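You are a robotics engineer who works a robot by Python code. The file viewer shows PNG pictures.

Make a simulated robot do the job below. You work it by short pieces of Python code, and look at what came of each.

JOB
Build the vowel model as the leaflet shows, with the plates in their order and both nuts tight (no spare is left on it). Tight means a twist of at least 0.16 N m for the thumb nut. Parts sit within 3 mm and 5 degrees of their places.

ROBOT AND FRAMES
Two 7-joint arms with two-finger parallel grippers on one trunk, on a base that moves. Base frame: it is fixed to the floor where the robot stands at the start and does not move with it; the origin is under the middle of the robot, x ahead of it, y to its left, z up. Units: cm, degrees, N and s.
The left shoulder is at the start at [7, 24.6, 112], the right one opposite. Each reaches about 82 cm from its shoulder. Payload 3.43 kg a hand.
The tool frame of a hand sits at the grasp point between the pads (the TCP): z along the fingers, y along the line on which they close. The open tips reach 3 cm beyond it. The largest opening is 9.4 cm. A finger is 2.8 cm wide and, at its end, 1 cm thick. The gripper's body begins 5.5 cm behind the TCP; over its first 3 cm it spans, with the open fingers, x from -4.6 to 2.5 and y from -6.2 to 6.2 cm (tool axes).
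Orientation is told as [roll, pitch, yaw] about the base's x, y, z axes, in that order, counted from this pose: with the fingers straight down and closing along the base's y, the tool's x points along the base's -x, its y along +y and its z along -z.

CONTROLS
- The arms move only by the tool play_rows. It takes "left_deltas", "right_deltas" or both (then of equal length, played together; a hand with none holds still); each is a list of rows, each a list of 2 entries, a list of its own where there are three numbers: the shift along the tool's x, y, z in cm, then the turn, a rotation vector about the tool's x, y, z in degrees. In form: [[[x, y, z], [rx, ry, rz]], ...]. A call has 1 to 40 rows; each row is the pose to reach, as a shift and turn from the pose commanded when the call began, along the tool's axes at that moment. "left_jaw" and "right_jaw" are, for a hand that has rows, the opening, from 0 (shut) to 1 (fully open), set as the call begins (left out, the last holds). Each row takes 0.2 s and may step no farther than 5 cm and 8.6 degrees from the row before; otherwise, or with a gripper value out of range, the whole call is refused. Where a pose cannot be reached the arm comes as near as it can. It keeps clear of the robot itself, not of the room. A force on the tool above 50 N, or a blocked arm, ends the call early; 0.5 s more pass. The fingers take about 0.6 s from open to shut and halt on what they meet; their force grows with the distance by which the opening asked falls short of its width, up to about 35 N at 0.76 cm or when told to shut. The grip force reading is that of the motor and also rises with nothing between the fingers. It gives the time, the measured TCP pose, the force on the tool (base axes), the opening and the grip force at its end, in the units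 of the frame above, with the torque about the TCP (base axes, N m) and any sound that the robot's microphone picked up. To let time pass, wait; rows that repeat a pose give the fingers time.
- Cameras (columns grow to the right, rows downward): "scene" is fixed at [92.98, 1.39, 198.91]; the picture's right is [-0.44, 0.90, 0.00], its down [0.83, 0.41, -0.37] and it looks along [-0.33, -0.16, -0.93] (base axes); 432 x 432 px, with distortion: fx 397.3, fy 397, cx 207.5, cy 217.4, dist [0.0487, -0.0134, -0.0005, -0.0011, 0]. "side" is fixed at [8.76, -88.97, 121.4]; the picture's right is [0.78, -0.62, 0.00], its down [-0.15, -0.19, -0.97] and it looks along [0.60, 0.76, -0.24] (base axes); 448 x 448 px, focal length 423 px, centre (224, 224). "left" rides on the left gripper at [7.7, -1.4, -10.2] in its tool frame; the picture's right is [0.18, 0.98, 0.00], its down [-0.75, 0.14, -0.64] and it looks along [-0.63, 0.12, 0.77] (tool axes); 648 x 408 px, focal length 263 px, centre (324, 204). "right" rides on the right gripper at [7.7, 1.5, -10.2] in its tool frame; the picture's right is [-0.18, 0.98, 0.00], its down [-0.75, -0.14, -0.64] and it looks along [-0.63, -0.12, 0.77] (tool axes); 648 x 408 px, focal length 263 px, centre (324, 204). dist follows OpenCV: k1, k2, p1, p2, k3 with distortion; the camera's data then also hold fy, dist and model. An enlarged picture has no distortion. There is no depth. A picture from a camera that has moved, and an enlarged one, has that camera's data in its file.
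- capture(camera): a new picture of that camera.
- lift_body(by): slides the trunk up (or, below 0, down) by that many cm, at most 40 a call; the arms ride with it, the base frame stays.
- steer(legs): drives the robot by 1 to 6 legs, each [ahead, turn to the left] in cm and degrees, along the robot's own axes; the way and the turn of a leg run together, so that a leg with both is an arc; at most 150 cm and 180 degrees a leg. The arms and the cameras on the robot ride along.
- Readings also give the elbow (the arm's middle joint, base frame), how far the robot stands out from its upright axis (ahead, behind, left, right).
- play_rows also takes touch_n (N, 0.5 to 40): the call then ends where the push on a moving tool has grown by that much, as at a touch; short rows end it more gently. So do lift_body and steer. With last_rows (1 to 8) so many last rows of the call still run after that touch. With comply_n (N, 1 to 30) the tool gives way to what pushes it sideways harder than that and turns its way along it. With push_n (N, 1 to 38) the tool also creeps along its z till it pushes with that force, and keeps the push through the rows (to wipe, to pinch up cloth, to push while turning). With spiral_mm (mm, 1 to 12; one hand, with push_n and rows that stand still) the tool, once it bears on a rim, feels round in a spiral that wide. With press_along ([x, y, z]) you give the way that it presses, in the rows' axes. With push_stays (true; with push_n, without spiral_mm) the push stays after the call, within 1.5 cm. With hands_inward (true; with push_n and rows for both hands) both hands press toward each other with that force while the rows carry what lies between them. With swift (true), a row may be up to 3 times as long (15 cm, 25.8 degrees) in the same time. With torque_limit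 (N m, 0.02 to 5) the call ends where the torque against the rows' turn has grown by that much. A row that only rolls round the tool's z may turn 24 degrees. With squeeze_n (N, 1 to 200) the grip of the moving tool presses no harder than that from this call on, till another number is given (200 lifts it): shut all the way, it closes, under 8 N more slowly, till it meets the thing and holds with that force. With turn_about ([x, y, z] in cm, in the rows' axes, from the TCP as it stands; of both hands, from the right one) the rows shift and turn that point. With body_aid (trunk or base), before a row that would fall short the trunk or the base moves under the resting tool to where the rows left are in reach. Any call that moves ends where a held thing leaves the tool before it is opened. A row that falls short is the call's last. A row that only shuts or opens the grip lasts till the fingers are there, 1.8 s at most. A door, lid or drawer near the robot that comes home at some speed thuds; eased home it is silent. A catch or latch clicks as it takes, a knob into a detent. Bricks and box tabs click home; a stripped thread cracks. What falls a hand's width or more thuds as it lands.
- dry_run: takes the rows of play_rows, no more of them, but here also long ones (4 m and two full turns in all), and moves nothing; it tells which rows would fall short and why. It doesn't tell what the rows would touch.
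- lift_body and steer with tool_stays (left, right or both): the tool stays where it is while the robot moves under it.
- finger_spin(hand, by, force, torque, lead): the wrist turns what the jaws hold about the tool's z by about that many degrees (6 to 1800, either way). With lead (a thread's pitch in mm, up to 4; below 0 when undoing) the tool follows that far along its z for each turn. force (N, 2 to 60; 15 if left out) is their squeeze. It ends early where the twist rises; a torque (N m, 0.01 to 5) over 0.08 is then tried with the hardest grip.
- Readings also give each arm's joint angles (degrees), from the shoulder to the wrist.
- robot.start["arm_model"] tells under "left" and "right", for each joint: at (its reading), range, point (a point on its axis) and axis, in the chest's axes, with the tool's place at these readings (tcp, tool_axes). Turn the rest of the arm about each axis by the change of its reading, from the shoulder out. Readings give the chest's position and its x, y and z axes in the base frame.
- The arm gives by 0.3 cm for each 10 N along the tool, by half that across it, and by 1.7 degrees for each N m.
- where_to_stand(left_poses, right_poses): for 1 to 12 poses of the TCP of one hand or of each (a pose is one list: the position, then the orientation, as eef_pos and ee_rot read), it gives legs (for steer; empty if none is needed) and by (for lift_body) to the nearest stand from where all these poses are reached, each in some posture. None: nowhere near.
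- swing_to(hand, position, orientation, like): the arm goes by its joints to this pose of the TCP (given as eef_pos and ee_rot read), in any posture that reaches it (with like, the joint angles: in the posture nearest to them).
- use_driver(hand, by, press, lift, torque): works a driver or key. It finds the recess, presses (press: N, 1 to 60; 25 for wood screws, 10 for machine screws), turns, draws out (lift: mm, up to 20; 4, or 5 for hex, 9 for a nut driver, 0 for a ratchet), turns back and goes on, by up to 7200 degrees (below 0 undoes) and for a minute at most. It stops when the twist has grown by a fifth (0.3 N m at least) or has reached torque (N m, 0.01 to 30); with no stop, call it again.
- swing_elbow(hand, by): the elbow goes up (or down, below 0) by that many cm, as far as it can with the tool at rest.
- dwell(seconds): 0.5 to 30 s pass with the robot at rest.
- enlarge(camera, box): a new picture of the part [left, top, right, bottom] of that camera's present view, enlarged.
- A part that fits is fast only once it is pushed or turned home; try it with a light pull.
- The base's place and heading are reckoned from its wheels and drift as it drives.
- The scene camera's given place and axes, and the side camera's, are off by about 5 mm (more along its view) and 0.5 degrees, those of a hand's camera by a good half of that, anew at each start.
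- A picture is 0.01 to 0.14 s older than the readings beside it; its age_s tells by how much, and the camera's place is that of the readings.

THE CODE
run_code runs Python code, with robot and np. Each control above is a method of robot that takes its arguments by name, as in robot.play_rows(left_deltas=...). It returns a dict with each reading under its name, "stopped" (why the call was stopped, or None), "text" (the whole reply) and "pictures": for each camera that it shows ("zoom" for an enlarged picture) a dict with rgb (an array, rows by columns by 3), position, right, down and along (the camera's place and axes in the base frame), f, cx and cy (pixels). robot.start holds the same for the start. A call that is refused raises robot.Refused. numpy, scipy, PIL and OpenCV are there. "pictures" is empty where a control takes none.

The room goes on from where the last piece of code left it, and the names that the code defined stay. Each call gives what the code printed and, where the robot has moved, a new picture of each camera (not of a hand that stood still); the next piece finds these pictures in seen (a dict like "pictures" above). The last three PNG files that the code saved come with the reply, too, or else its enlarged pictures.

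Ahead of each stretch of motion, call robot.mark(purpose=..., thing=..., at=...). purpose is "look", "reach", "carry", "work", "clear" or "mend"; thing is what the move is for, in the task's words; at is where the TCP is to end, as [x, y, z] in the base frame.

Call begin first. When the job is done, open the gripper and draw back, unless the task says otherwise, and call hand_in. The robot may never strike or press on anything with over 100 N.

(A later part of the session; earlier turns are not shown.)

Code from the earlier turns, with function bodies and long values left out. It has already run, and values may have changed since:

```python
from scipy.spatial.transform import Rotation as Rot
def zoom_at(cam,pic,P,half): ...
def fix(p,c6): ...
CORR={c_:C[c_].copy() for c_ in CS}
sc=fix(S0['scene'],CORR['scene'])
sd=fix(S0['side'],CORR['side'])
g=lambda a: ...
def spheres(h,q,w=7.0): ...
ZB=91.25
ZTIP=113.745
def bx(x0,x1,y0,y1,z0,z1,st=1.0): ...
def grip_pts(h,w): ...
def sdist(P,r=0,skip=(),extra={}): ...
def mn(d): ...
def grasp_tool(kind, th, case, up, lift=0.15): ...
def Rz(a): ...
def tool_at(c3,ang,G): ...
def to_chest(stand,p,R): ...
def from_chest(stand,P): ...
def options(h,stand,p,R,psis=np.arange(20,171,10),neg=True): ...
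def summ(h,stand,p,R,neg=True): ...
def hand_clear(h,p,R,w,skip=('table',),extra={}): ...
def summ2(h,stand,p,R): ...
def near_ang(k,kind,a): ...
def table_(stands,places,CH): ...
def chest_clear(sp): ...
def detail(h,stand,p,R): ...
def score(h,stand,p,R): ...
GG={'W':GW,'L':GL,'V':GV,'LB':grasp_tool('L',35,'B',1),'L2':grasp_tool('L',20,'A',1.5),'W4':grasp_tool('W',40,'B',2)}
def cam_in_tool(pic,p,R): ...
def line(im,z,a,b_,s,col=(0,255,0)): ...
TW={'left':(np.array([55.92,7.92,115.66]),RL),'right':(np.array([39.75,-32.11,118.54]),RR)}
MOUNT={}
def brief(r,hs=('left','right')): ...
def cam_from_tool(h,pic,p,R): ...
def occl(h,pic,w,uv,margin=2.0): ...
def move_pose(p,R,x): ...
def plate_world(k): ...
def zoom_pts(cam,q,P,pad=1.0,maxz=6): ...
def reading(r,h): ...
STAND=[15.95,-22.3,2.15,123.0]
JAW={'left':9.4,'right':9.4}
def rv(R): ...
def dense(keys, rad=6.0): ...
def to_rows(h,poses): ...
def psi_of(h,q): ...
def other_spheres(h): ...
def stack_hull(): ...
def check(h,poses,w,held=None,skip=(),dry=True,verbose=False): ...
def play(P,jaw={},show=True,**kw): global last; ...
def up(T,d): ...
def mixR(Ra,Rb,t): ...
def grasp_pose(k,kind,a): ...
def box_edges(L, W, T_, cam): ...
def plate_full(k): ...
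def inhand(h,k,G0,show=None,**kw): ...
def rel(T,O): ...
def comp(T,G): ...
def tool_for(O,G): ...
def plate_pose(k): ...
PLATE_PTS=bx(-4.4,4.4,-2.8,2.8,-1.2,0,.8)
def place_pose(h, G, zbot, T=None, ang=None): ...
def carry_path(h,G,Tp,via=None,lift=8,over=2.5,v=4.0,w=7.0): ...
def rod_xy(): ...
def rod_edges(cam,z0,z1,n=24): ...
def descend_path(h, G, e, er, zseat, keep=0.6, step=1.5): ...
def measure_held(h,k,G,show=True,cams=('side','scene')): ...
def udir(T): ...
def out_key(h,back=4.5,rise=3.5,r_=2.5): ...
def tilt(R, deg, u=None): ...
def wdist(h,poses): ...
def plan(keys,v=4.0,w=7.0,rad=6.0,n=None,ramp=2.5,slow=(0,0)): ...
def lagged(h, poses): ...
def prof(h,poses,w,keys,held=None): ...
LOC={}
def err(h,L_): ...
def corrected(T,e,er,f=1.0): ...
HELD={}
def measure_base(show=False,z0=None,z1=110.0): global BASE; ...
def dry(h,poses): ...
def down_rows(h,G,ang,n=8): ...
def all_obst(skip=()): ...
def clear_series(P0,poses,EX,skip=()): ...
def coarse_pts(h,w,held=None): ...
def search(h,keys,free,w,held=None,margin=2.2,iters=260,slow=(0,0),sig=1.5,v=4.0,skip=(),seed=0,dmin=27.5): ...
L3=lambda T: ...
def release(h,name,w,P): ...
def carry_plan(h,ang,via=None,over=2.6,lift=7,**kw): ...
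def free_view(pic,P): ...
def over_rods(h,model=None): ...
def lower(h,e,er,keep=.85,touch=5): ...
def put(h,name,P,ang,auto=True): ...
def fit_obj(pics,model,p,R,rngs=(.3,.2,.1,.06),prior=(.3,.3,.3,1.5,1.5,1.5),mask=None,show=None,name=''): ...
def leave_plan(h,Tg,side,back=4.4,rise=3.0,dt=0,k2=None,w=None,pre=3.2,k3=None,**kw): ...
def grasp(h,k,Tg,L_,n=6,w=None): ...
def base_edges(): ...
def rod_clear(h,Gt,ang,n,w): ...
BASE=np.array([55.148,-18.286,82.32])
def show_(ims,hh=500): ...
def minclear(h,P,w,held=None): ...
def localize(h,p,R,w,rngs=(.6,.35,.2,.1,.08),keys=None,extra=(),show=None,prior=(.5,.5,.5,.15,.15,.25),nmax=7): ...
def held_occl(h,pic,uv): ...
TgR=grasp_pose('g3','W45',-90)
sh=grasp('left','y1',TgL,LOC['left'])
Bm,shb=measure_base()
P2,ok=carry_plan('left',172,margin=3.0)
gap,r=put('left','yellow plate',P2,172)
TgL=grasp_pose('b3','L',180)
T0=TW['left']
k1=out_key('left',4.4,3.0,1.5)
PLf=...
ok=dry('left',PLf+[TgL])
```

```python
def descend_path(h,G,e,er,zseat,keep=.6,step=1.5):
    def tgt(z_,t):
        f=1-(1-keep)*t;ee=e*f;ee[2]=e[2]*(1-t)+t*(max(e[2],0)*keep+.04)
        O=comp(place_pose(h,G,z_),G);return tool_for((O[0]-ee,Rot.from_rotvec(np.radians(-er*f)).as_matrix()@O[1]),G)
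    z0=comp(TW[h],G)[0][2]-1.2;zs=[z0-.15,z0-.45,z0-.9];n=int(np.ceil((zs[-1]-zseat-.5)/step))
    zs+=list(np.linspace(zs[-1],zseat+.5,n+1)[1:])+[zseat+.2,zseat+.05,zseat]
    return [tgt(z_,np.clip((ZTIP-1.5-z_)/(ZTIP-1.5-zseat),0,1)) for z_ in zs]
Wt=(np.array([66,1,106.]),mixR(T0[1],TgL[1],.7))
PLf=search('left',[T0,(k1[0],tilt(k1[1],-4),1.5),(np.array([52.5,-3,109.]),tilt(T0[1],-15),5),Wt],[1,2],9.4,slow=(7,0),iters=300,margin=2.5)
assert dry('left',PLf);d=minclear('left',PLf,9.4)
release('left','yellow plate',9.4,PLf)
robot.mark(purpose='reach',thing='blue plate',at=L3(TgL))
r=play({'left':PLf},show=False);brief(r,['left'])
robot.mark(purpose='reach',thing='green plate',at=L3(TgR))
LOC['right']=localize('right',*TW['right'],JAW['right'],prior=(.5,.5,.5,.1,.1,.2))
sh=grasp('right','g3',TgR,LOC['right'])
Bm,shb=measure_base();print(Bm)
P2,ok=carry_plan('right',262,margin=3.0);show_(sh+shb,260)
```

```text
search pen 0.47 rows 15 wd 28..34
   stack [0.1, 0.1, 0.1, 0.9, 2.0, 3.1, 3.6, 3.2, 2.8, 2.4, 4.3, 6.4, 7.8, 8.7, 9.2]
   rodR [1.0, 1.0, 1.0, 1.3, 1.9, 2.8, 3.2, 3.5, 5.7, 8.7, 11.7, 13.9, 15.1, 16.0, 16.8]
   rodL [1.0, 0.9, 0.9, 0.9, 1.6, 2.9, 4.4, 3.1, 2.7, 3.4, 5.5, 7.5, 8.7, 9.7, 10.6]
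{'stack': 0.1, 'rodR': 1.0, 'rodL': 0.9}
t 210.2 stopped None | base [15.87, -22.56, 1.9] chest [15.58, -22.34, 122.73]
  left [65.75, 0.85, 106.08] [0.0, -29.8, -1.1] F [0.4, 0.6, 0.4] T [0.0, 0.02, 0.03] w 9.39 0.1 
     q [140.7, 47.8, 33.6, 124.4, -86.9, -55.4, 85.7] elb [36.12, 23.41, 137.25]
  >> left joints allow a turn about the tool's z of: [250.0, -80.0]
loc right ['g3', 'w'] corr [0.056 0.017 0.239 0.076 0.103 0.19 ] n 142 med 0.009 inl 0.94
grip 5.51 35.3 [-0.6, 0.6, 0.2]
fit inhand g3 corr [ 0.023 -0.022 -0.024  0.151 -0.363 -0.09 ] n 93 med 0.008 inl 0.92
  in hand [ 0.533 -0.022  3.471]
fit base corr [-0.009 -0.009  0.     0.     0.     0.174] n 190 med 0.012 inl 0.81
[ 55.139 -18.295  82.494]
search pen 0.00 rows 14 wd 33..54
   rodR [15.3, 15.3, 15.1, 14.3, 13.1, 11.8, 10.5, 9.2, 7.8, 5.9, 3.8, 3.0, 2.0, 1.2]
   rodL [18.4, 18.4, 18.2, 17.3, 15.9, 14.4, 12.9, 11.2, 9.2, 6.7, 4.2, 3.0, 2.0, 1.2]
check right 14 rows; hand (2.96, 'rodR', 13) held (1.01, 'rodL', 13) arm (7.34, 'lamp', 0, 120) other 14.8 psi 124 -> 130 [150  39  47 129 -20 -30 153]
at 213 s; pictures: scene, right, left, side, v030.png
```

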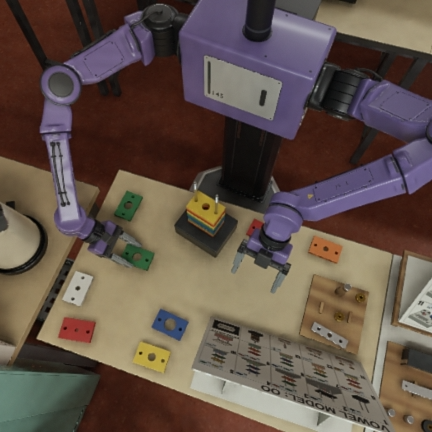

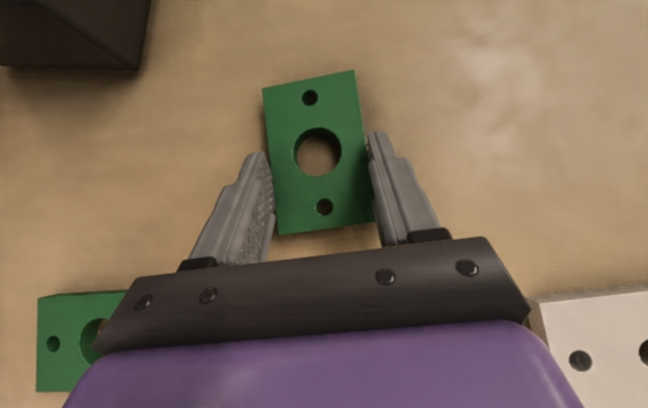

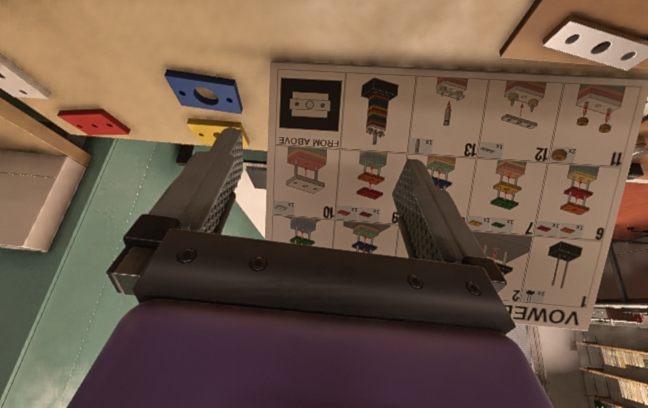

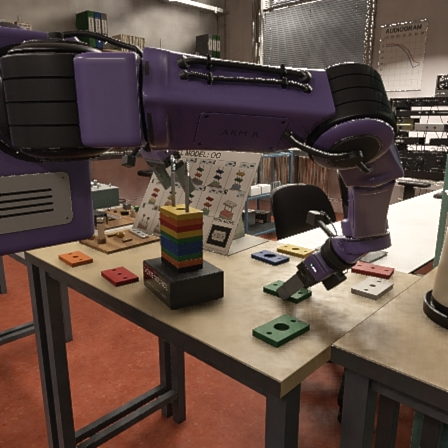

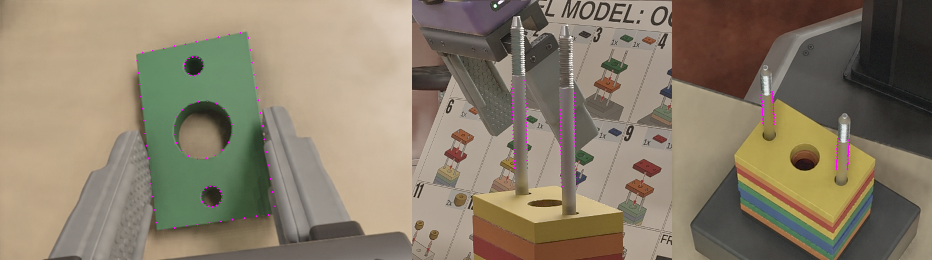

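```python
assert ok
gap,r=put('right','green plate',P2,262)
assert abs(gap)<.25
NST=11
GG['W35']=grasp_tool('W',35,'B',2.5,lift=.2);print(rod_clear('right',GG['W35'],BASE[2]+180,13,5.6))
T0=TW['right'];k1=out_key('right',6.5,1.0,1.5);opts=[]
for a in(180,0):
    Tg=grasp_pose('g2','W35',a)
    P=search('right',[T0,k1,(np.array([60,-39,100.]),mixR(T0[1],Tg[1],.45),5),(*up(Tg,[1,0,6]),2),up(Tg,3.0)],[1,2,3],6.8,slow=(6,0),dmin=26.5)
    check('right',P,6.8,skip=('table',),dry=False);opts.append((Tg,P,dry('right',P+[Tg])));print(opts[-1][2])
```

```text
carried None [155.2, 35.0, 41.6, 128.5, -5.5, -28.2, 140.2] 5.51
fit inhand g3 corr [-0.013 -0.007  0.023  0.356  0.136  0.273] n 93 med 0.010 inl 0.91
loc right ['b3', 'w', 'y3', 'o2', 'rod0', 'rod1'] corr [ 0.171 -0.052  0.239  0.073  0.007  0.24 ] n 400 med 0.009 inl 0.94
fit ['side', 'scene'] corr [ 0.051 -0.003  0.063  0.192 -0.189 -0.123] n 238 med 0.014 inl 0.74
  e [ 0.185 -0.05   0.274] [ 0.169 -0.088  0.178] diff 0.08
t 222.3 stopped None | base [15.87, -22.56, 1.9] chest [15.59, -22.26, 122.91]
  right [54.47, -21.25, 106.46] [0.4, 45.0, -98.0] F [0.4, 0.0, -0.6] T [-0.03, -0.02, -0.04] w 5.51 35.0 
     q [139.3, 29.8, 36.8, 131.2, -14.1, -7.6, 126.1] elb [42.75, -58.65, 141.05]
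  >> right joints allow a turn about the tool's z of: [120.0, -360.0]
fit inhand g3 corr [ 0.044  0.021 -0.061  0.352 -0.722 -0.066] n 84 med 0.010 inl 0.83
fit ['side', 'scene'] corr [ 0.073  0.036  0.006  0.114  0.2   -0.341] n 220 med 0.022 inl 0.61
  gap -0.01 off [0.073 0.036]
[2.39, 1.45]
search pen 0.33 rows 18 wd 27..31
   stack [0.4, 0.4, 0.5, 1.0, 2.5, 3.3, 3.0, 3.1, 4.5, 6.4, 8.2, 9.8, 11.1, 12.2, 13.2, 14.3, 9.0, 9.0]
   rodR [1.4, 1.5, 2.0, 2.9, 2.7, 2.1, 2.3, 3.6, 5.4, 7.6, 9.9, 11.7, 13.2, 14.3, 15.2, 16.0, 16.6, 16.9]
check right 18 rows; hand (0.39, 'stack', 0) held None arm (9.6, 'rodR', 0, 140) other 14.2 psi 136 -> 130 [125  46  15 141   2  61 105]
True
search pen 0.25 rows 20 wd 31..52
   stack [0.4, 0.4, 0.5, 1.0, 2.4, 2.2, 2.4, 2.9, 4.3, 5.8, 7.3, 8.5, 9.5, 10.4, 11.3, 12.3, 13.0, 13.7, 13.4, 13.3]
   rodR [1.4, 1.5, 2.1, 2.8, 2.5, 2.5, 3.5, 5.8, 8.3, 10.2, 11.6, 12.6, 13.3, 13.9, 14.5, 15.2, 15.9, 16.5, 17.1, 17.5]
check right 20 rows; hand (0.39, 'stack', 0) held None arm (9.61, 'rodR', 0, 140) other 14.1 psi 136 -> 140 [107  24  32  80 -11 -93  52]
True
at 222 s; pictures: scene, right, side, v031.png, v032.png
```

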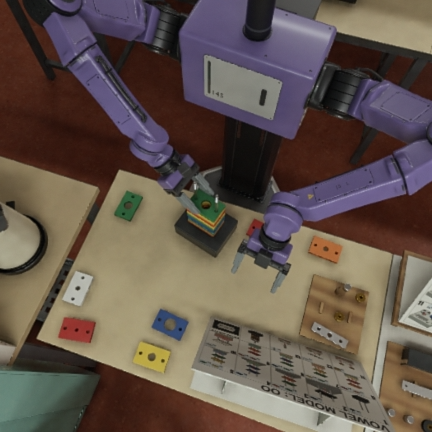

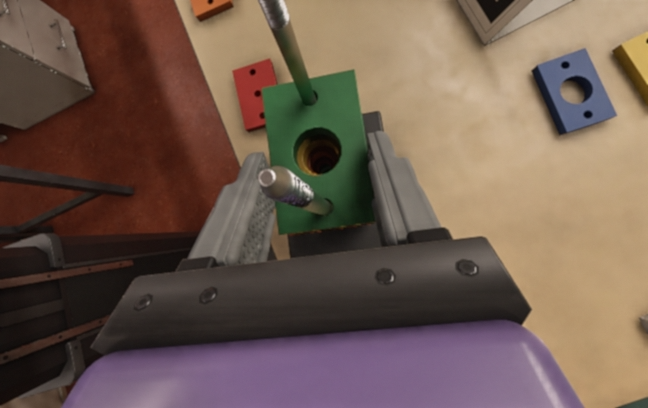

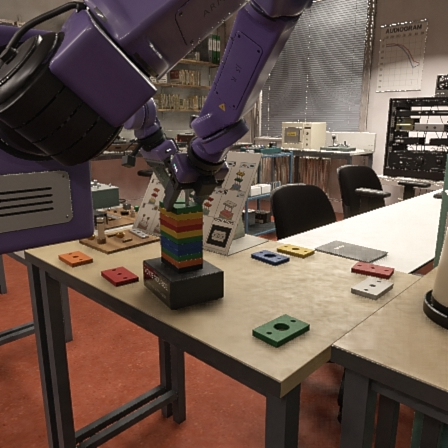

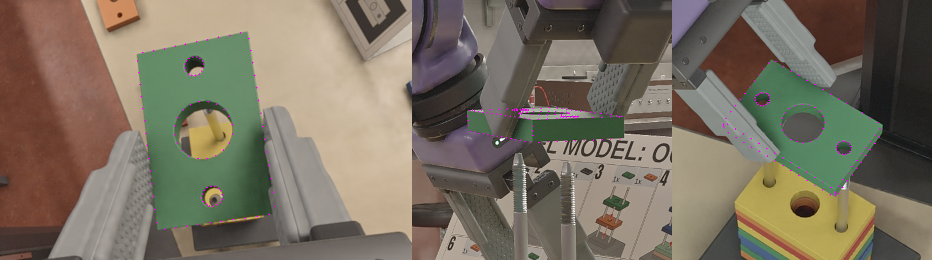

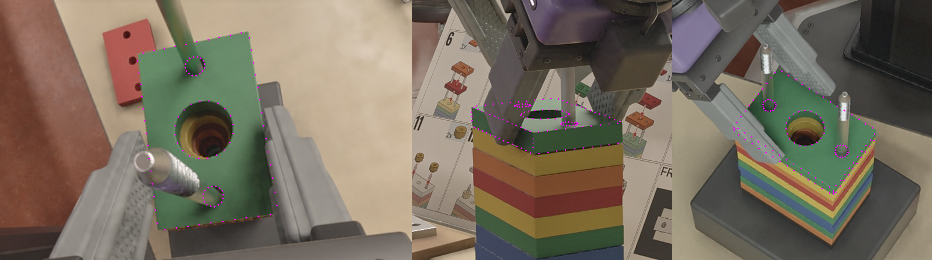

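```python
TgR,PRt,ok=opts[1];T0=TW['left']
_sv=TW['right'];TW['right']=PRt[-1]
PLf=search('left',[T0,(np.array([77,-9,102.]),TgL[1],8),(*up(TgL,[-.5,0,7.5]),3),up(TgL,3.2)],[1],9.4,margin=3.0)
TW['right']=_sv
check('left',PLf,9.4,skip=('table',),dry=False);assert dry('left',PLf+[TgL]);d=minclear('left',PLf,9.4);assert d.get('leaflet',9)>2
release('right','green plate',6.8,PRt)
robot.mark(purpose='reach',thing='blue plate',at=L3(TgL))
r=play({'right':PRt,'left':[T0]*(len(PRt)-len(PLf))+PLf},show=False);brief(r)
sp,f=spheres('left',np.array(r['left_joint angles']));print('arm clear',mn(sdist(from_chest(STAND,sp[:,:3]),sp[:,3],extra=stack_hull())),psi_of('left',r['left_joint angles']))
LOC['left']=localize('left',*TW['left'],9.4)
show_([g(zoom_at('scene',sc,[62,-12,110],14)['rgb'])],400)
```

```text
search pen 0.00 rows 11 wd 35..57
check left 11 rows; hand (2.2, 'p_b3', 10) held None arm (4.37, 'rodL', 10, 130) other 4.0 psi 123 -> 130 [ 96   3  48  60 -80 -48  79]
{'leaflet': 3.1, 'table': 3.7, 'p_b3': 2.5, 'rodL': 3.2}
t 227.5 stopped None | base [15.87, -22.56, 1.9] chest [15.56, -22.23, 122.31]
  left [83.62, -14.95, 91.83] [0.1, -29.8, 1.6] F [-0.4, 0.0, -0.9] T [0.0, -0.02, 0.03] w 9.39 0.1 
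     q [98.0, 2.6, 45.7, 60.1, -77.3, -47.2, 78.5] elb [50.95, 2.67, 124.48]
  right [61.47, -43.48, 91.33] [0.0, 35.0, 3.6] F [-0.1, 0.1, 0.1] T [-0.02, -0.02, -0.02] w 6.85 0.1 
     q [101.9, 31.4, 44.9, 80.9, -18.7, -100.9, 61.0] elb [49.83, -59.09, 125.61]
  >> left joints allow a turn about the tool's z of: [250.0, -120.0]
  >> right joints allow a turn about the tool's z of: [160.0, -280.0]
arm clear (2.97, 'stack') 132.5689602482442
loc left ['b3', 'y3', 'r2'] corr [-0.127 -0.008 -0.046  0.01   0.19  -0.088] n 299 med 0.009 inl 0.94
at 227 s; pictures: scene, right, left, side, v033.png
```

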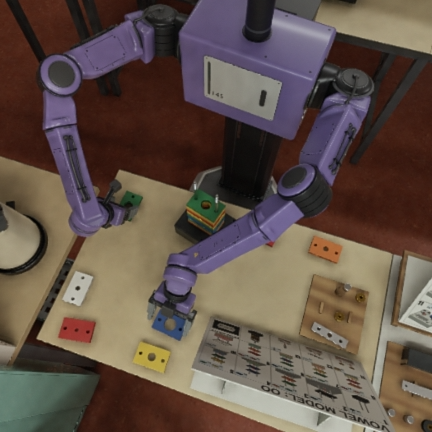

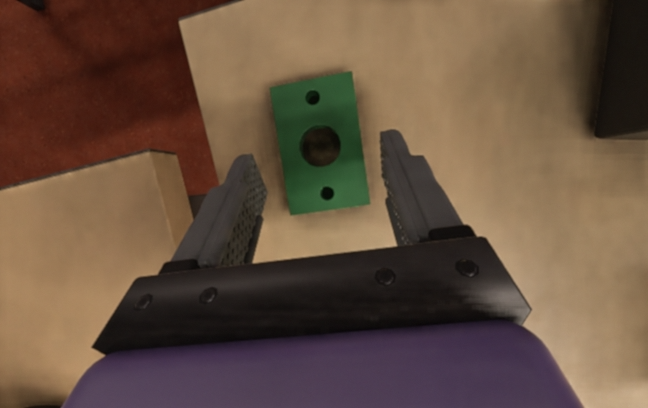

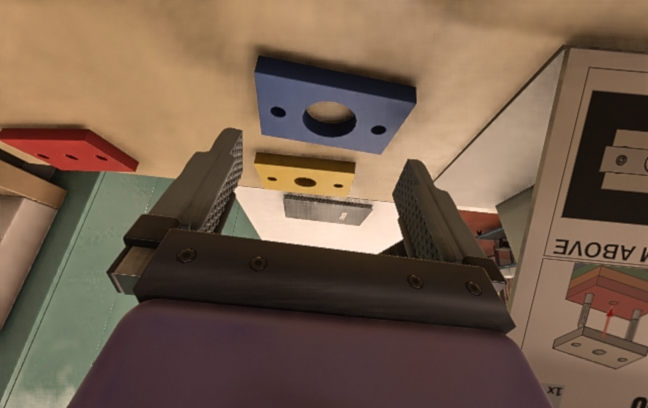

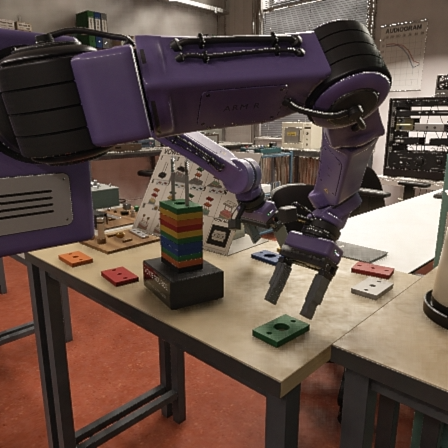

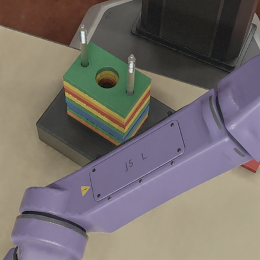

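```python
sh=grasp('left','b3',TgL,LOC['left'])
T0=TW['left'];Tp=place_pose('left',HELD['left'][1],ZTIP+1,ang=172)
P2,ok=carry_plan('left',172,via=(np.array([76,-15,Tp[0][2]+3]),mixR(T0[1],Tp[1],.5),12),margin=3.0);show_(sh,260)
d=minclear('left',P2,8.8,PLATE_PTS@HELD['left'][1][1].T+HELD['left'][1][0]);print(ok,[L3(a) for a in P2[::2]])
```

```text
grip 8.74 35.7 [-0.1, 0.0, 1.7]
fit inhand b3 corr [ 0.053 -0.013  0.068 -0.118  0.039 -0.061] n 110 med 0.007 inl 0.97
  in hand [ 0.26  -0.013  2.602]
search pen 0.00 rows 16 wd 32..58
   rodR [14.4, 14.4, 14.1, 13.4, 12.1, 10.8, 9.5, 8.3, 8.1, 8.3, 9.1, 7.8, 4.6, 3.0, 2.0, 1.2]
   rodL [12.7, 12.7, 12.5, 11.7, 10.4, 9.0, 7.6, 6.3, 6.1, 6.7, 7.7, 7.5, 4.5, 3.0, 2.0, 1.2]
check left 16 rows; hand (1.63, 'rodR', 15) held (1.01, 'rodL', 15) arm (4.26, 'rodL', 0, 130) other 15.9 psi 133 -> 130 [142  30  72 129 -56 -80 109]
{'leaflet': 3.4, 'table': 0.0, 'p_y3': 3.2, 'rodR': 1.2, 'rodL': 1.2}
True [[83.9, -14.7, 89.0], [83.6, -14.7, 95.2], [81.2, -14.8, 102.5], [78.3, -14.9, 109.6], [73.8, -15.3, 115.7], [67.1, -16.2, 119.2], [59.6, -17.3, 120.3], [54.2, -18.1, 118.8]]
at 230 s; pictures: scene, left, side, v034.png
```

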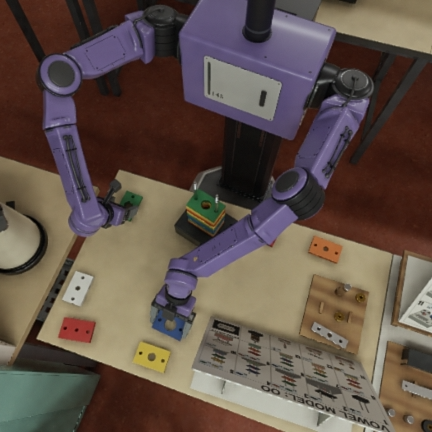

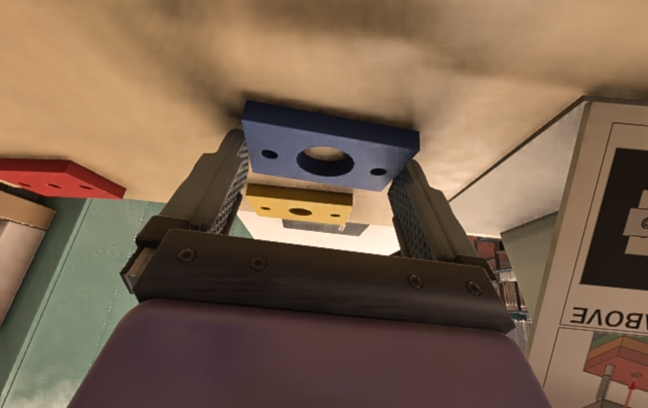

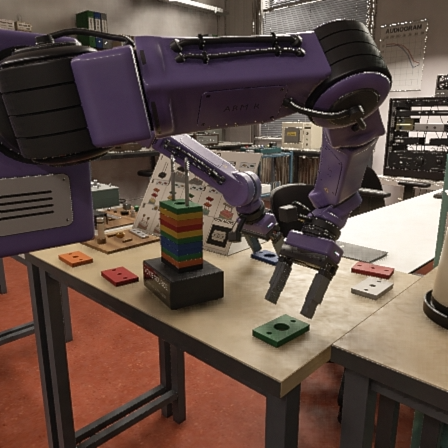

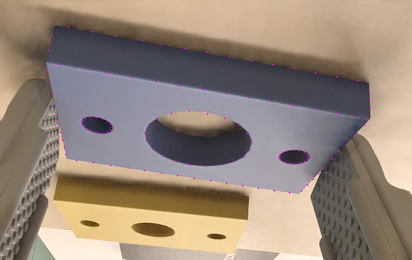

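```python
assert ok
res_=put('left','blue plate',P2,172)
```

```text
carried None [154.3, 25.2, 62.0, 129.8, -53.3, -67.4, 102.5] 8.74
fit inhand b3 corr [-0.004  0.005  0.002  0.164  0.095  0.046] n 110 med 0.009 inl 0.99
loc left ['w', 'rod0', 'rod1'] corr [-0.094  0.125 -0.014 -0.129 -0.003  0.051] n 196 med 0.003 inl 0.99
fit ['scene'] corr [-0.072 -0.004 -0.009 -0.128 -0.591  0.139] n 122 med 0.017 inl 0.77
  e [-0.13   0.119 -0.018] [-0.193 -0.298  0.12 ] diff 0.07
t 239.2 stopped None | base [15.87, -22.56, 1.9] chest [15.72, -22.24, 122.9]
  left [54.06, -18.25, 108.12] [0.3, -30.0, -7.9] F [-0.4, 0.2, -0.3] T [-0.02, 0.05, -0.02] w 8.74 35.1 
     q [146.1, 15.5, 53.5, 133.9, -76.6, -55.9, 117.4] elb [38.88, 8.86, 145.45]
  >> left joints allow a turn about the tool's z of: [290.0, -70.0]
fit inhand b3 corr [-0.003  0.003 -0.005 -0.067 -0.232 -0.104] n 107 med 0.012 inl 0.86
fit ['side', 'scene'] corr [0.117 0.081 0.015 0.279 0.071 0.007] n 205 med 0.020 inl 0.69
  gap -0.02 off [0.117 0.081]
at 239 s; pictures: scene, left, side, v035.png, v036.png
```

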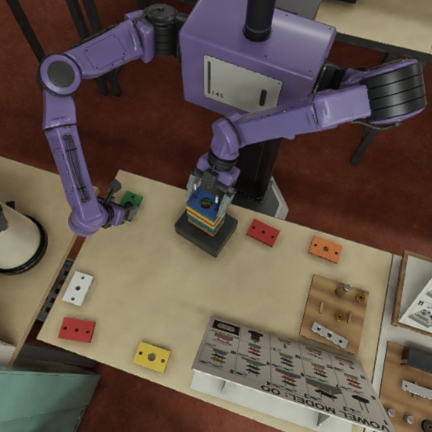

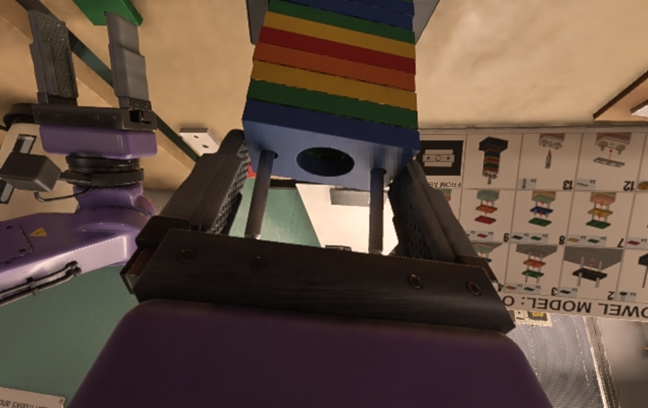

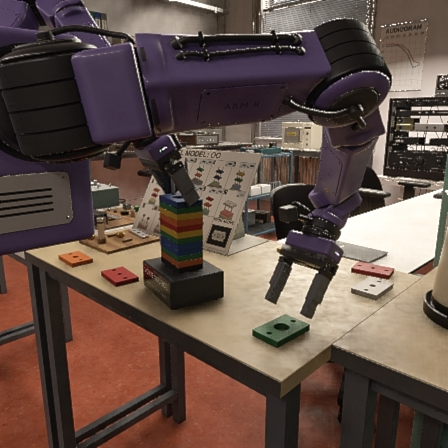

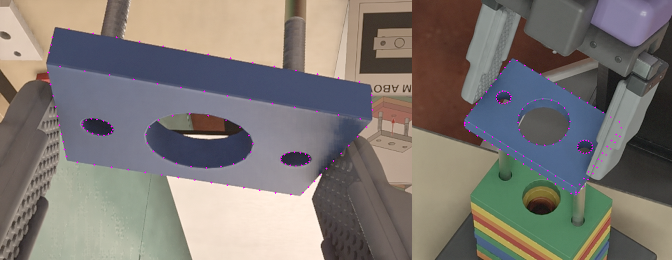

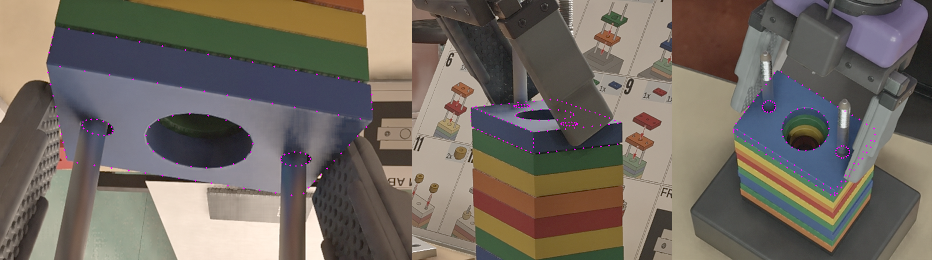

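```python
NST=12
def udir(T):
    u=-T[1][:,2].copy();u[2]=0
    if np.linalg.norm(u)<.12: u=T[1][:,0].copy();u[2]=0
    return u/np.linalg.norm(u)
GG['L0']=grasp_tool('L',0.0,'A',1.4,lift=.2);print(GG['L0'],rod_clear('left',GG['L0'],BASE[2]+90,14,8.8))
TgL=grasp_pose('o2','L0',180);T0=TW['left'];k1=out_key('left',4.2,2.5,1.5)
PLf=search('left',[T0,(k1[0],tilt(k1[1],-5),1.5),(np.array([52,-4,108.]),mixR(T0[1],TgL[1],.85),5),(np.array([49,11,98.]),TgL[1],6),(*up(TgL,[.3,-.3,6.5]),2),up(TgL,3.2)],[1,2,3],9.4,slow=(7,0),iters=400,dmin=28.5)
check('left',PLf,9.4,skip=('table',),dry=False);ok=dry('left',PLf+[TgL]);print(ok,[L3(a) for a in PLf[::2]]);d=minclear('left',PLf,9.4)
if ok:
    release('left','blue plate',9.4,PLf)
    robot.mark(purpose='reach',thing='orange plate',at=L3(TgL))
    r=play({'left':PLf},show=False);brief(r,['left'])
    robot.mark(purpose='reach',thing='green plate',at=L3(TgR))
    LOC['right']=localize('right',*TW['right'],JAW['right'],prior=(.5,.5,.5,.1,.1,.2))
    sh=grasp('right','g2',TgR,LOC['right'])
    Bm,shb=measure_base(z0=106.5);print(Bm)
    P2,ok=carry_plan('right',262,margin=3.0);show_(sh+shb,260)
```

```text
(array([0. , 0. , 3.2]), array([[ 1.,  0., -0.],
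       [-0., -1., -0.],
       [-0.,  0., -1.]])) [0.8, 1.8]
search pen 0.53 rows 18 wd 29..30
   stack [0.1, 0.2, 0.2, 0.9, 2.0, 2.6, 2.7, 2.5, 2.2, 3.9, 6.2, 8.9, 11.6, 9.0, 9.0, 9.0, 9.0, 9.0]
   rodR [1.2, 1.2, 1.2, 1.2, 1.6, 2.0, 2.7, 5.1, 8.2, 11.6, 14.5, 17.3, 20.1, 22.9, 25.9, 28.8, 31.3, 32.2]
   rodL [1.0, 1.0, 1.0, 1.1, 1.7, 3.2, 3.2, 2.9, 3.7, 6.0, 8.7, 11.3, 14.0, 16.8, 19.7, 22.7, 25.4, 26.3]
check left 18 rows; hand (0.15, 'stack', 0) held None arm (np.float64(6.42), 'chest', 3, 140) other 16.7 psi 144 -> 150 [157  45 -23 135 -78 -31  52]
True [[54.0, -18.2, 108.2], [52.3, -17.9, 110.0], [50.6, -16.2, 111.8], [50.8, -10.3, 111.5], [50.9, -3.0, 109.9], [50.7, 2.7, 105.0], [50.4, 8.2, 99.8], [47.6, 13.7, 95.8], [45.0, 16.4, 91.8]]
{'table': 3.7, 'stack': 0.1, 'p_o2': 2.5, 'rodR': 1.2, 'rodL': 1.0}
t 244.0 stopped None | base [15.87, -22.56, 1.9] chest [15.68, -22.25, 122.92]
  left [44.85, 16.35, 91.3] [0.1, 0.0, 3.4] F [-0.1, 0.0, -0.8] T [-0.01, 0.02, -0.06] w 9.4 0.1 
     q [137.8, 123.4, 26.1, 135.3, -83.8, -114.3, 64.2] elb [13.04, 27.26, 110.07]
  >> left joints allow a turn about the tool's z of: [240.0, -110.0]
loc right ['g2'] corr [ 0.044  0.093  0.199  0.019 -0.039 -0.018] n 100 med 0.005 inl 1.00
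grip 5.53 34.8 [-0.3, -0.5, 0.0]
fit inhand g2 corr [ 0.03  -0.034  0.042  0.234  0.522  0.023] n 97 med 0.005 inl 0.95
  in hand [ 1.252 -0.034  3.657]
fit base corr [-0.007 -0.009 -0.     0.     0.    -0.007] n 189 med 0.010 inl 0.91
[ 55.141 -18.295  82.313]
search pen 0.00 rows 19 wd 35..52
   rodR [18.3, 18.3, 18.0, 17.2, 15.6, 13.8, 12.1, 10.4, 8.9, 7.4, 6.0, 4.8, 3.8, 3.2, 3.2, 3.4, 3.3, 2.0, 1.2]
   rodL [24.0, 24.0, 23.8, 23.2, 22.0, 20.2, 18.4, 16.7, 15.1, 13.6, 12.0, 10.5, 9.1, 7.9, 6.5, 4.8, 3.4, 2.0, 1.2]
check right 19 rows; hand (2.69, 'rodR', 18) held (1.01, 'rodL', 18) arm (10.15, 'base', 0, 130) other 30.0 psi 128 -> 140 [156  30  45 124 -12 -39 157]
at 247 s; pictures: scene, right, left, side, v037.png
```

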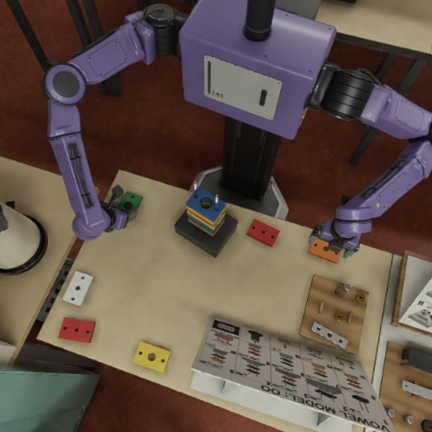

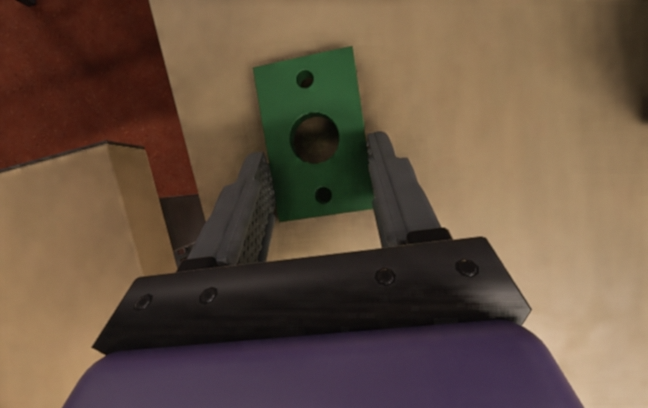

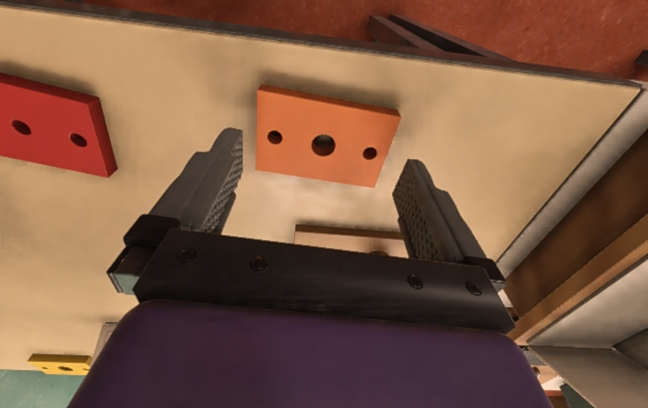

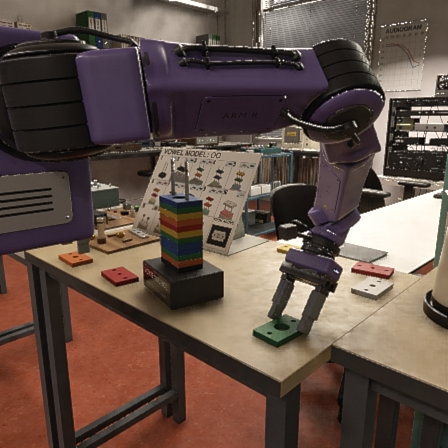

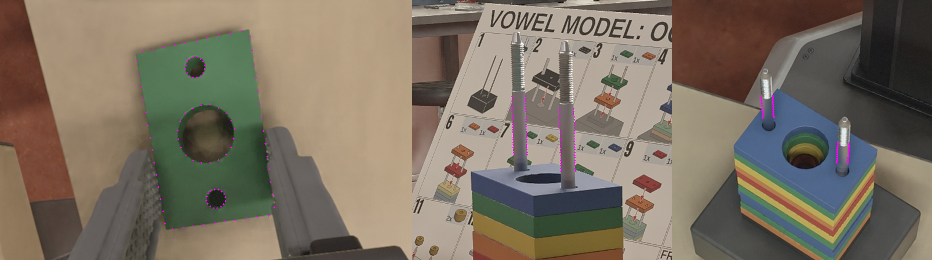

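```python
assert ok
res_=put('right','green plate',P2,262)
if res_ and abs(res_[0])<.25:
    NST=13
    GG['WB']=grasp_tool('W',30,'B',0.5,lift=.2);print(rod_clear('right',GG['WB'],BASE[2]+180,16,5.6))
    TgR=grasp_pose('w','WB',180);T0=TW['right'];k1=out_key('right',6.0,1.5,1.5)
    PRt=search('right',[T0,k1,(np.array([70,-38,104.]),mixR(T0[1],TgR[1],.55),10),(*up(TgR,[-1,0,8]),3),up(TgR,3.2)],[1,2],6.8,slow=(6,0))
    check('right',PRt,6.8,skip=('table',),dry=False);ok=dry('right',PRt+[TgR]);print(ok);d=minclear('right',PRt,6.8)
```

```text
carried None [160.7, 26.0, 40.7, 123.9, -1.1, -38.9, 147.5] 5.53
fit inhand g2 corr [ 0.036  0.018 -0.029  0.602 -1.086  0.261] n 94 med 0.011 inl 0.91
loc right ['w', 'y3', 'r2', 'rod0', 'rod1'] corr [ 0.135 -0.169  0.07  -0.021  0.083  0.233] n 274 med 0.007 inl 0.97
fit ['side', 'scene'] corr [ 0.085  0.098  0.015  0.369  0.596 -0.142] n 233 med 0.017 inl 0.69
  e [ 0.162 -0.12   0.076] [0.164 0.38  0.162] diff 0.13
NOT LOWERED
at 251 s; pictures: scene, right, side, v038.png
```

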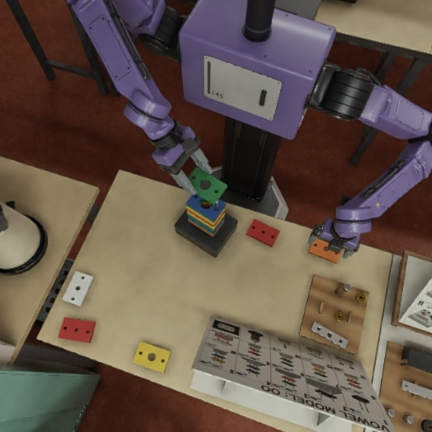

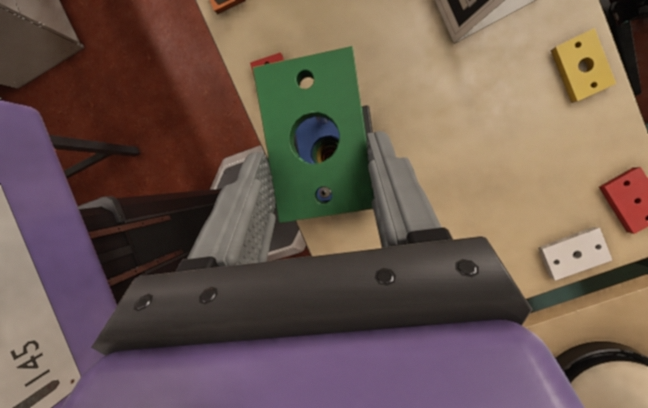

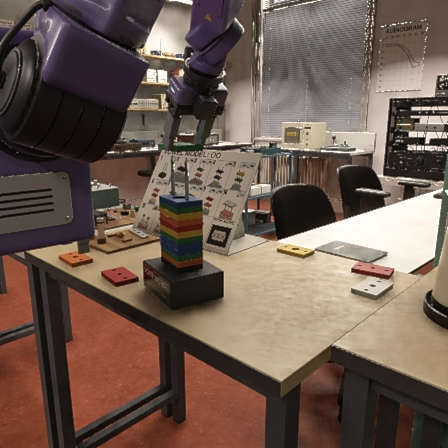

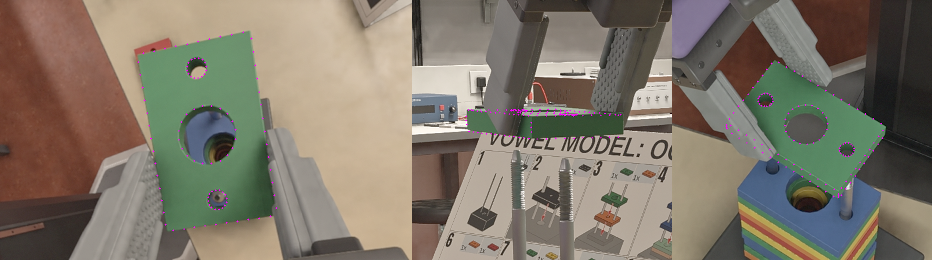

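```python
def over_rods(h):
    k,G=HELD[h];sh=[];G1=inhand(h,k,G,show=sh);HELD[h]=(k,G1);O=comp(TW[h],G1)
    cam=TW[h][0]+TW[h][1]@MOUNT[h][0]
    try:
        L_=localize(h,*TW[h],JAW[h],rngs=(.4,.2,.1,.08),extra=rod_edges(cam,ZB+1.2*NST+.6,110) if NST<15 else ());O3=comp(L_[:2],G1)
    except Exception as ex: print('no hand fix',ex);O3=O
    cams=[(c_,p_) for c_,p_ in(('side',sd),('scene',sc)) if free_view(p_,O3[0])]
    zs=[fix(zoom_at(c_,p_,O3[0]-[0,0,1.0],6.5),CORR[c_]) for c_,p_ in cams]
    O2=fit_obj(zs,plate_full(k),*O3,show=sh,name=str([c_ for c_,_ in cams]),prior=(.2,.2,.2 if len(cams)==2 else .02,.3,.3,1),rngs=(.3,.2,.1,.06)) if zs else O3
    show_(sh,330);wf=.9 if len(cams)==2 else .5
    e=O2[0]*wf+O3[0]*(1-wf)-O[0];er=rv(O2[1]@O[1].T)*.6+rv(O3[1]@O[1].T)*.4;df=np.linalg.norm(O3[0]-O2[0])*(.5 if len(cams)==2 else 1)
    print('  e',e,er,'diff %.2f'%df);return e,er,df
gap,r=lower('right',np.array([.2,-.078,.082]),np.array([.25,.5,.12]))
if abs(gap)<.25:
    NST=13
    GG['WB']=grasp_tool('W',30,'B',0.5,lift=.2);print(rod_clear('right',GG['WB'],BASE[2]+180,16,5.6))
    TgR=grasp_pose('w','WB',180);T0=TW['right'];k1=out_key('right',6.0,1.5,1.5)
    PRt=search('right',[T0,k1,(np.array([70,-38,104.]),mixR(T0[1],TgR[1],.55),10),(*up(TgR,[-1,0,8]),3),up(TgR,3.2)],[1,2],6.8,slow=(6,0))
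    check('right',PRt,6.8,skip=('table',),dry=False);ok=dry('right',PRt+[TgR]);print(ok);d=minclear('right',PRt,6.8)
```

```text
t 255.7 stopped None | base [15.87, -22.56, 1.9] chest [15.68, -22.23, 122.81]
  right [54.32, -21.45, 109.09] [1.4, 35.6, -97.5] F [-0.3, -0.6, -1.2] T [-0.06, 0.03, -0.03] w 5.53 35.3 
     q [150.4, 21.9, 36.4, 129.4, -10.3, -18.1, 138.0] elb [39.41, -55.43, 145.59]
  >> right joints allow a turn about the tool's z of: [90.0, -360.0]
fit inhand g2 corr [-0.007 -0.005  0.012 -0.328 -0.045 -0.205] n 93 med 0.010 inl 0.82
fit ['side', 'scene'] corr [ 0.085  0.082  0.162  0.66  -0.348 -0.278] n 222 med 0.018 inl 0.65
  gap 0.14 off [0.085 0.082]
[2.39, 3.25]
search pen 0.26 rows 18 wd 32..56
   stack [0.3, 0.4, 0.5, 0.9, 2.3, 3.4, 2.8, 2.7, 3.8, 6.0, 8.4, 10.3, 9.0, 9.0, 9.0, 9.0, 9.0, 9.0]
   rodR [1.4, 1.6, 2.6, 2.7, 2.5, 2.0, 2.3, 4.2, 7.6, 10.9, 14.2, 17.1, 19.6, 21.6, 23.9, 26.5, 28.5, 29.3]
check right 18 rows; hand (0.37, 'stack', 0) held None arm (6.32, 'lamp', 17, 150) other 29.6 psi 146 -> 150 [106  17  25  66 115  24  24]
True
{'table': 3.7, 'stack': 0.3, 'p_w': 2.5, 'rodR': 1.4}
at 256 s; pictures: scene, right, side, v039.png
```

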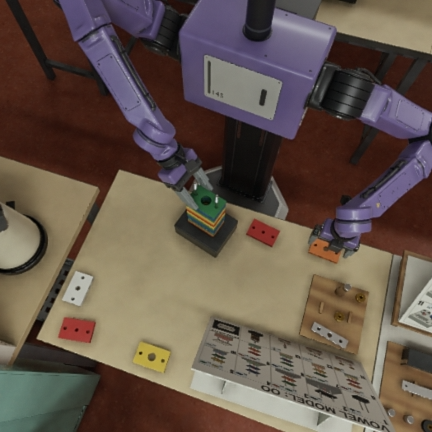

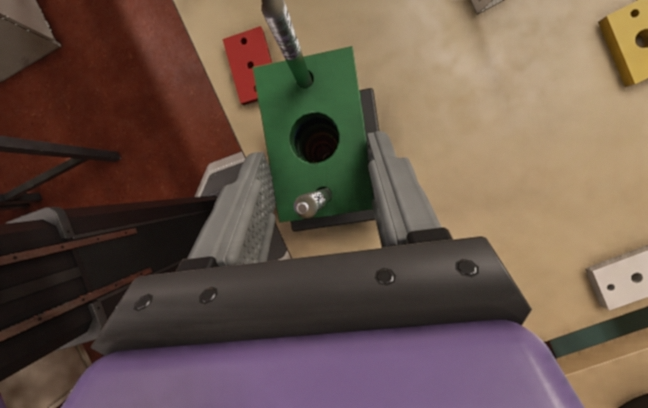

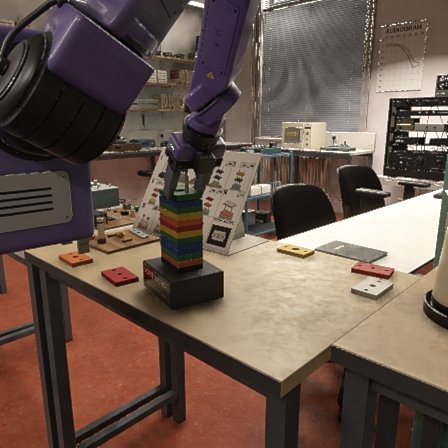

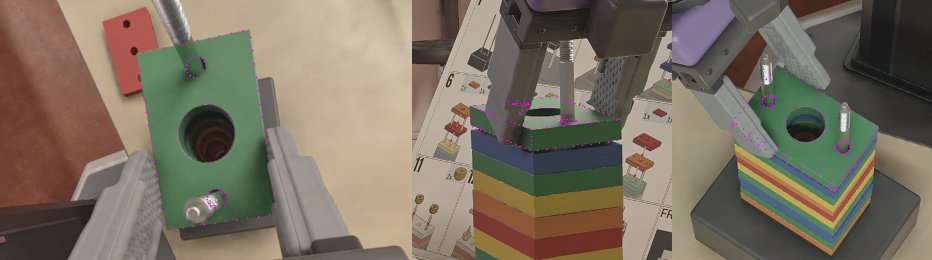

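```python
assert ok
release('right','green plate',6.8,PRt)
robot.mark(purpose='reach',thing='white plate',at=L3(TgR))
r=play({'right':PRt},show=False);brief(r,['right'])
robot.mark(purpose='reach',thing='orange plate',at=L3(TgL))
LOC['left']=localize('left',*TW['left'],9.4)
sh=grasp('left','o2',TgL,LOC['left'])
Bm,shb=measure_base(z0=107.6);print(Bm)
T0=TW['left'];G=HELD['left'][1];HP=PLATE_PTS@G[1].T+G[0];Tp=place_pose('left',G,ZTIP+1)
for vp in([56,0,112],[58,-2,108]):
    P2=search('left',[T0,(*up(T0,5),2.5),(np.array(vp,float),mixR(T0[1],Tp[1],.6),12),(Tp[0]+[.5,5,3.2],Tp[1],4),Tp],[2],8.8,held=HP,margin=3,dmin=29)
    ok=dry('left',P2+down_rows('left',G,None,n=4))
    if ok: break
check('left',P2,8.8,held=HP,skip=('table',),dry=False);d=minclear('left',P2,8.8,HP);show_(sh+shb,260)
```

```text
t 260.4 stopped None | base [15.87, -22.56, 1.9] chest [15.68, -22.1, 122.58]
  right [86.56, -43.31, 91.71] [-0.2, 29.9, -172.2] F [-0.3, -0.1, -0.6] T [0.01, 0.01, 0.02] w 6.82 0.1 
     q [110.3, -3.6, -5.2, 66.2, 33.3, -18.5, 156.4] elb [51.42, -44.21, 130.26]
  >> right joints allow a turn about the tool's z of: [30.0, -360.0]
loc left ['o2', 'r3', 'y3'] corr [ 0.012  0.067  0.033  0.076  0.134 -0.027] n 254 med 0.009 inl 0.92
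grip 8.72 35.4 [-0.1, -1.1, -0.1]
fit inhand o2 corr [ 0.036 -0.016  0.077  0.095  0.373  0.17 ] n 108 med 0.008 inl 0.97
  in hand [ 0.036 -0.016  2.077]
fit base corr [0.004 0.002 0.    0.    0.    0.022] n 189 med 0.013 inl 0.86
[ 55.152 -18.284  82.342]
search pen 0.00 rows 17 wd 29..42
   rodR [32.6, 32.6, 32.0, 30.8, 29.4, 28.0, 26.6, 24.8, 22.3, 19.3, 16.1, 12.6, 9.2, 6.1, 3.3, 1.7, 1.1]
   rodL [26.8, 26.8, 26.1, 24.8, 23.2, 21.8, 20.3, 18.4, 15.9, 13.0, 9.7, 6.3, 3.5, 3.0, 2.8, 1.7, 1.1]
check left 17 rows; hand (1.49, 'rodR', 16) held (1.01, 'rodL', 16) arm (5.01, 'easel', 10, 90) other 14.3 psi 69 -> 90 [ 101   26  102  108  -29 -129  122]
{'table': -0.1, 'rodR': 1.1, 'rodL': 1.1}
at 263 s; pictures: scene, right, left, side, v040.png
```

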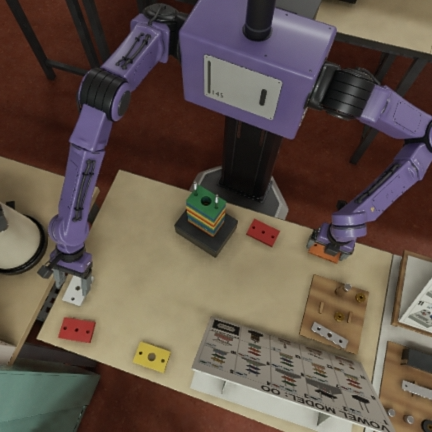

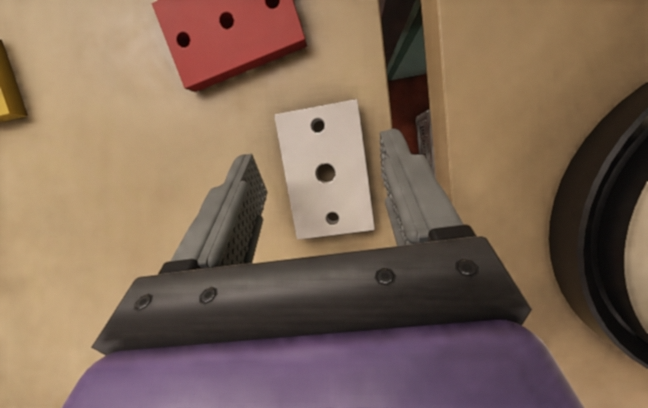

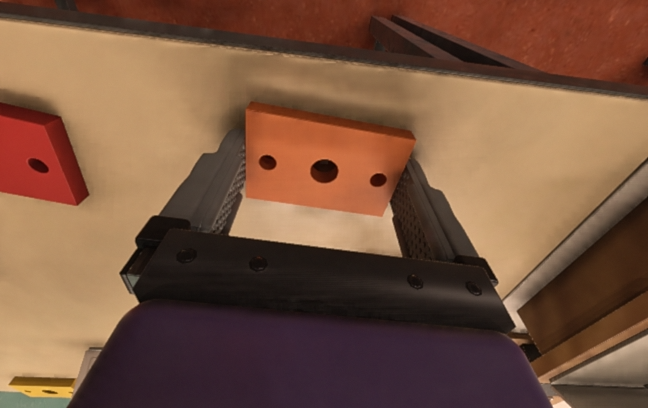

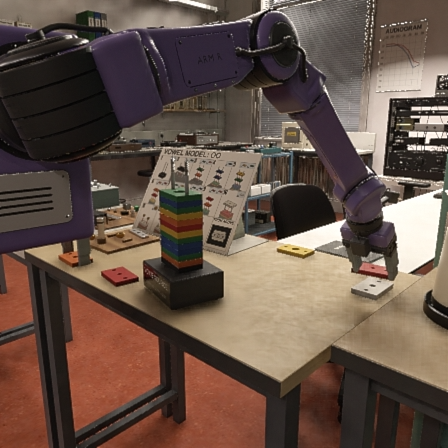

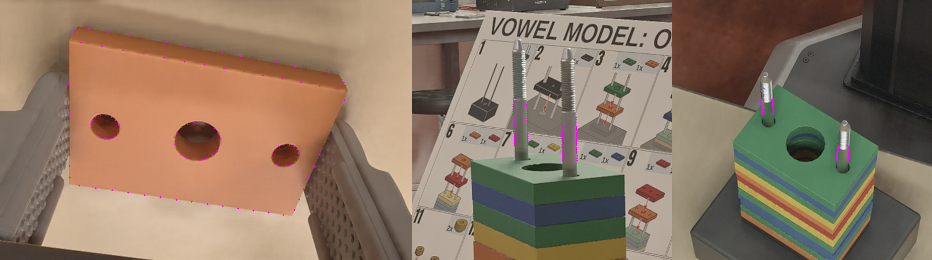

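```python
assert ok
res_=put('left','orange plate',P2,None)
```

```text
carried None [144.1, 19.5, 60.1, 108.1, -17.4, -86.4, 82.8] 8.72
fit inhand o2 corr [-0.001  0.01  -0.024  0.174  0.508  0.093] n 108 med 0.007 inl 0.87
loc left ['r3', 'y3', 'rod0', 'rod1'] corr [ 0.058  0.135 -0.06  -0.21   0.14   0.164] n 123 med 0.010 inl 0.98
fit ['side', 'scene'] corr [-0.022  0.015  0.042  0.013 -0.929 -0.03 ] n 205 med 0.016 inl 0.70
  e [ 0.034  0.141 -0.022] [-0.203 -0.418  0.145] diff 0.02
t 270.8 stopped None | base [15.87, -22.56, 1.9] chest [15.68, -22.19, 122.72]
  left [54.95, -18.4, 110.25] [0.5, -0.6, -7.5] F [-0.5, 0.0, -0.7] T [-0.02, -0.04, 0.0] w 8.72 35.1 
     q [137.4, 17.1, 56.5, 112.8, -29.9, -74.8, 83.7] elb [41.68, 9.45, 142.57]
  >> left joints allow a turn about the tool's z of: [320.0, -140.0]
fit inhand o2 corr [-0.005 -0.007  0.035  0.093 -0.381  0.054] n 103 med 0.011 inl 0.89
fit ['side', 'scene'] corr [-0.024  0.04   0.132  0.139 -0.838  0.217] n 202 med 0.015 inl 0.65
  gap 0.09 off [-0.024  0.04 ]
at 271 s; pictures: scene, left, side, v041.png, v042.png
```

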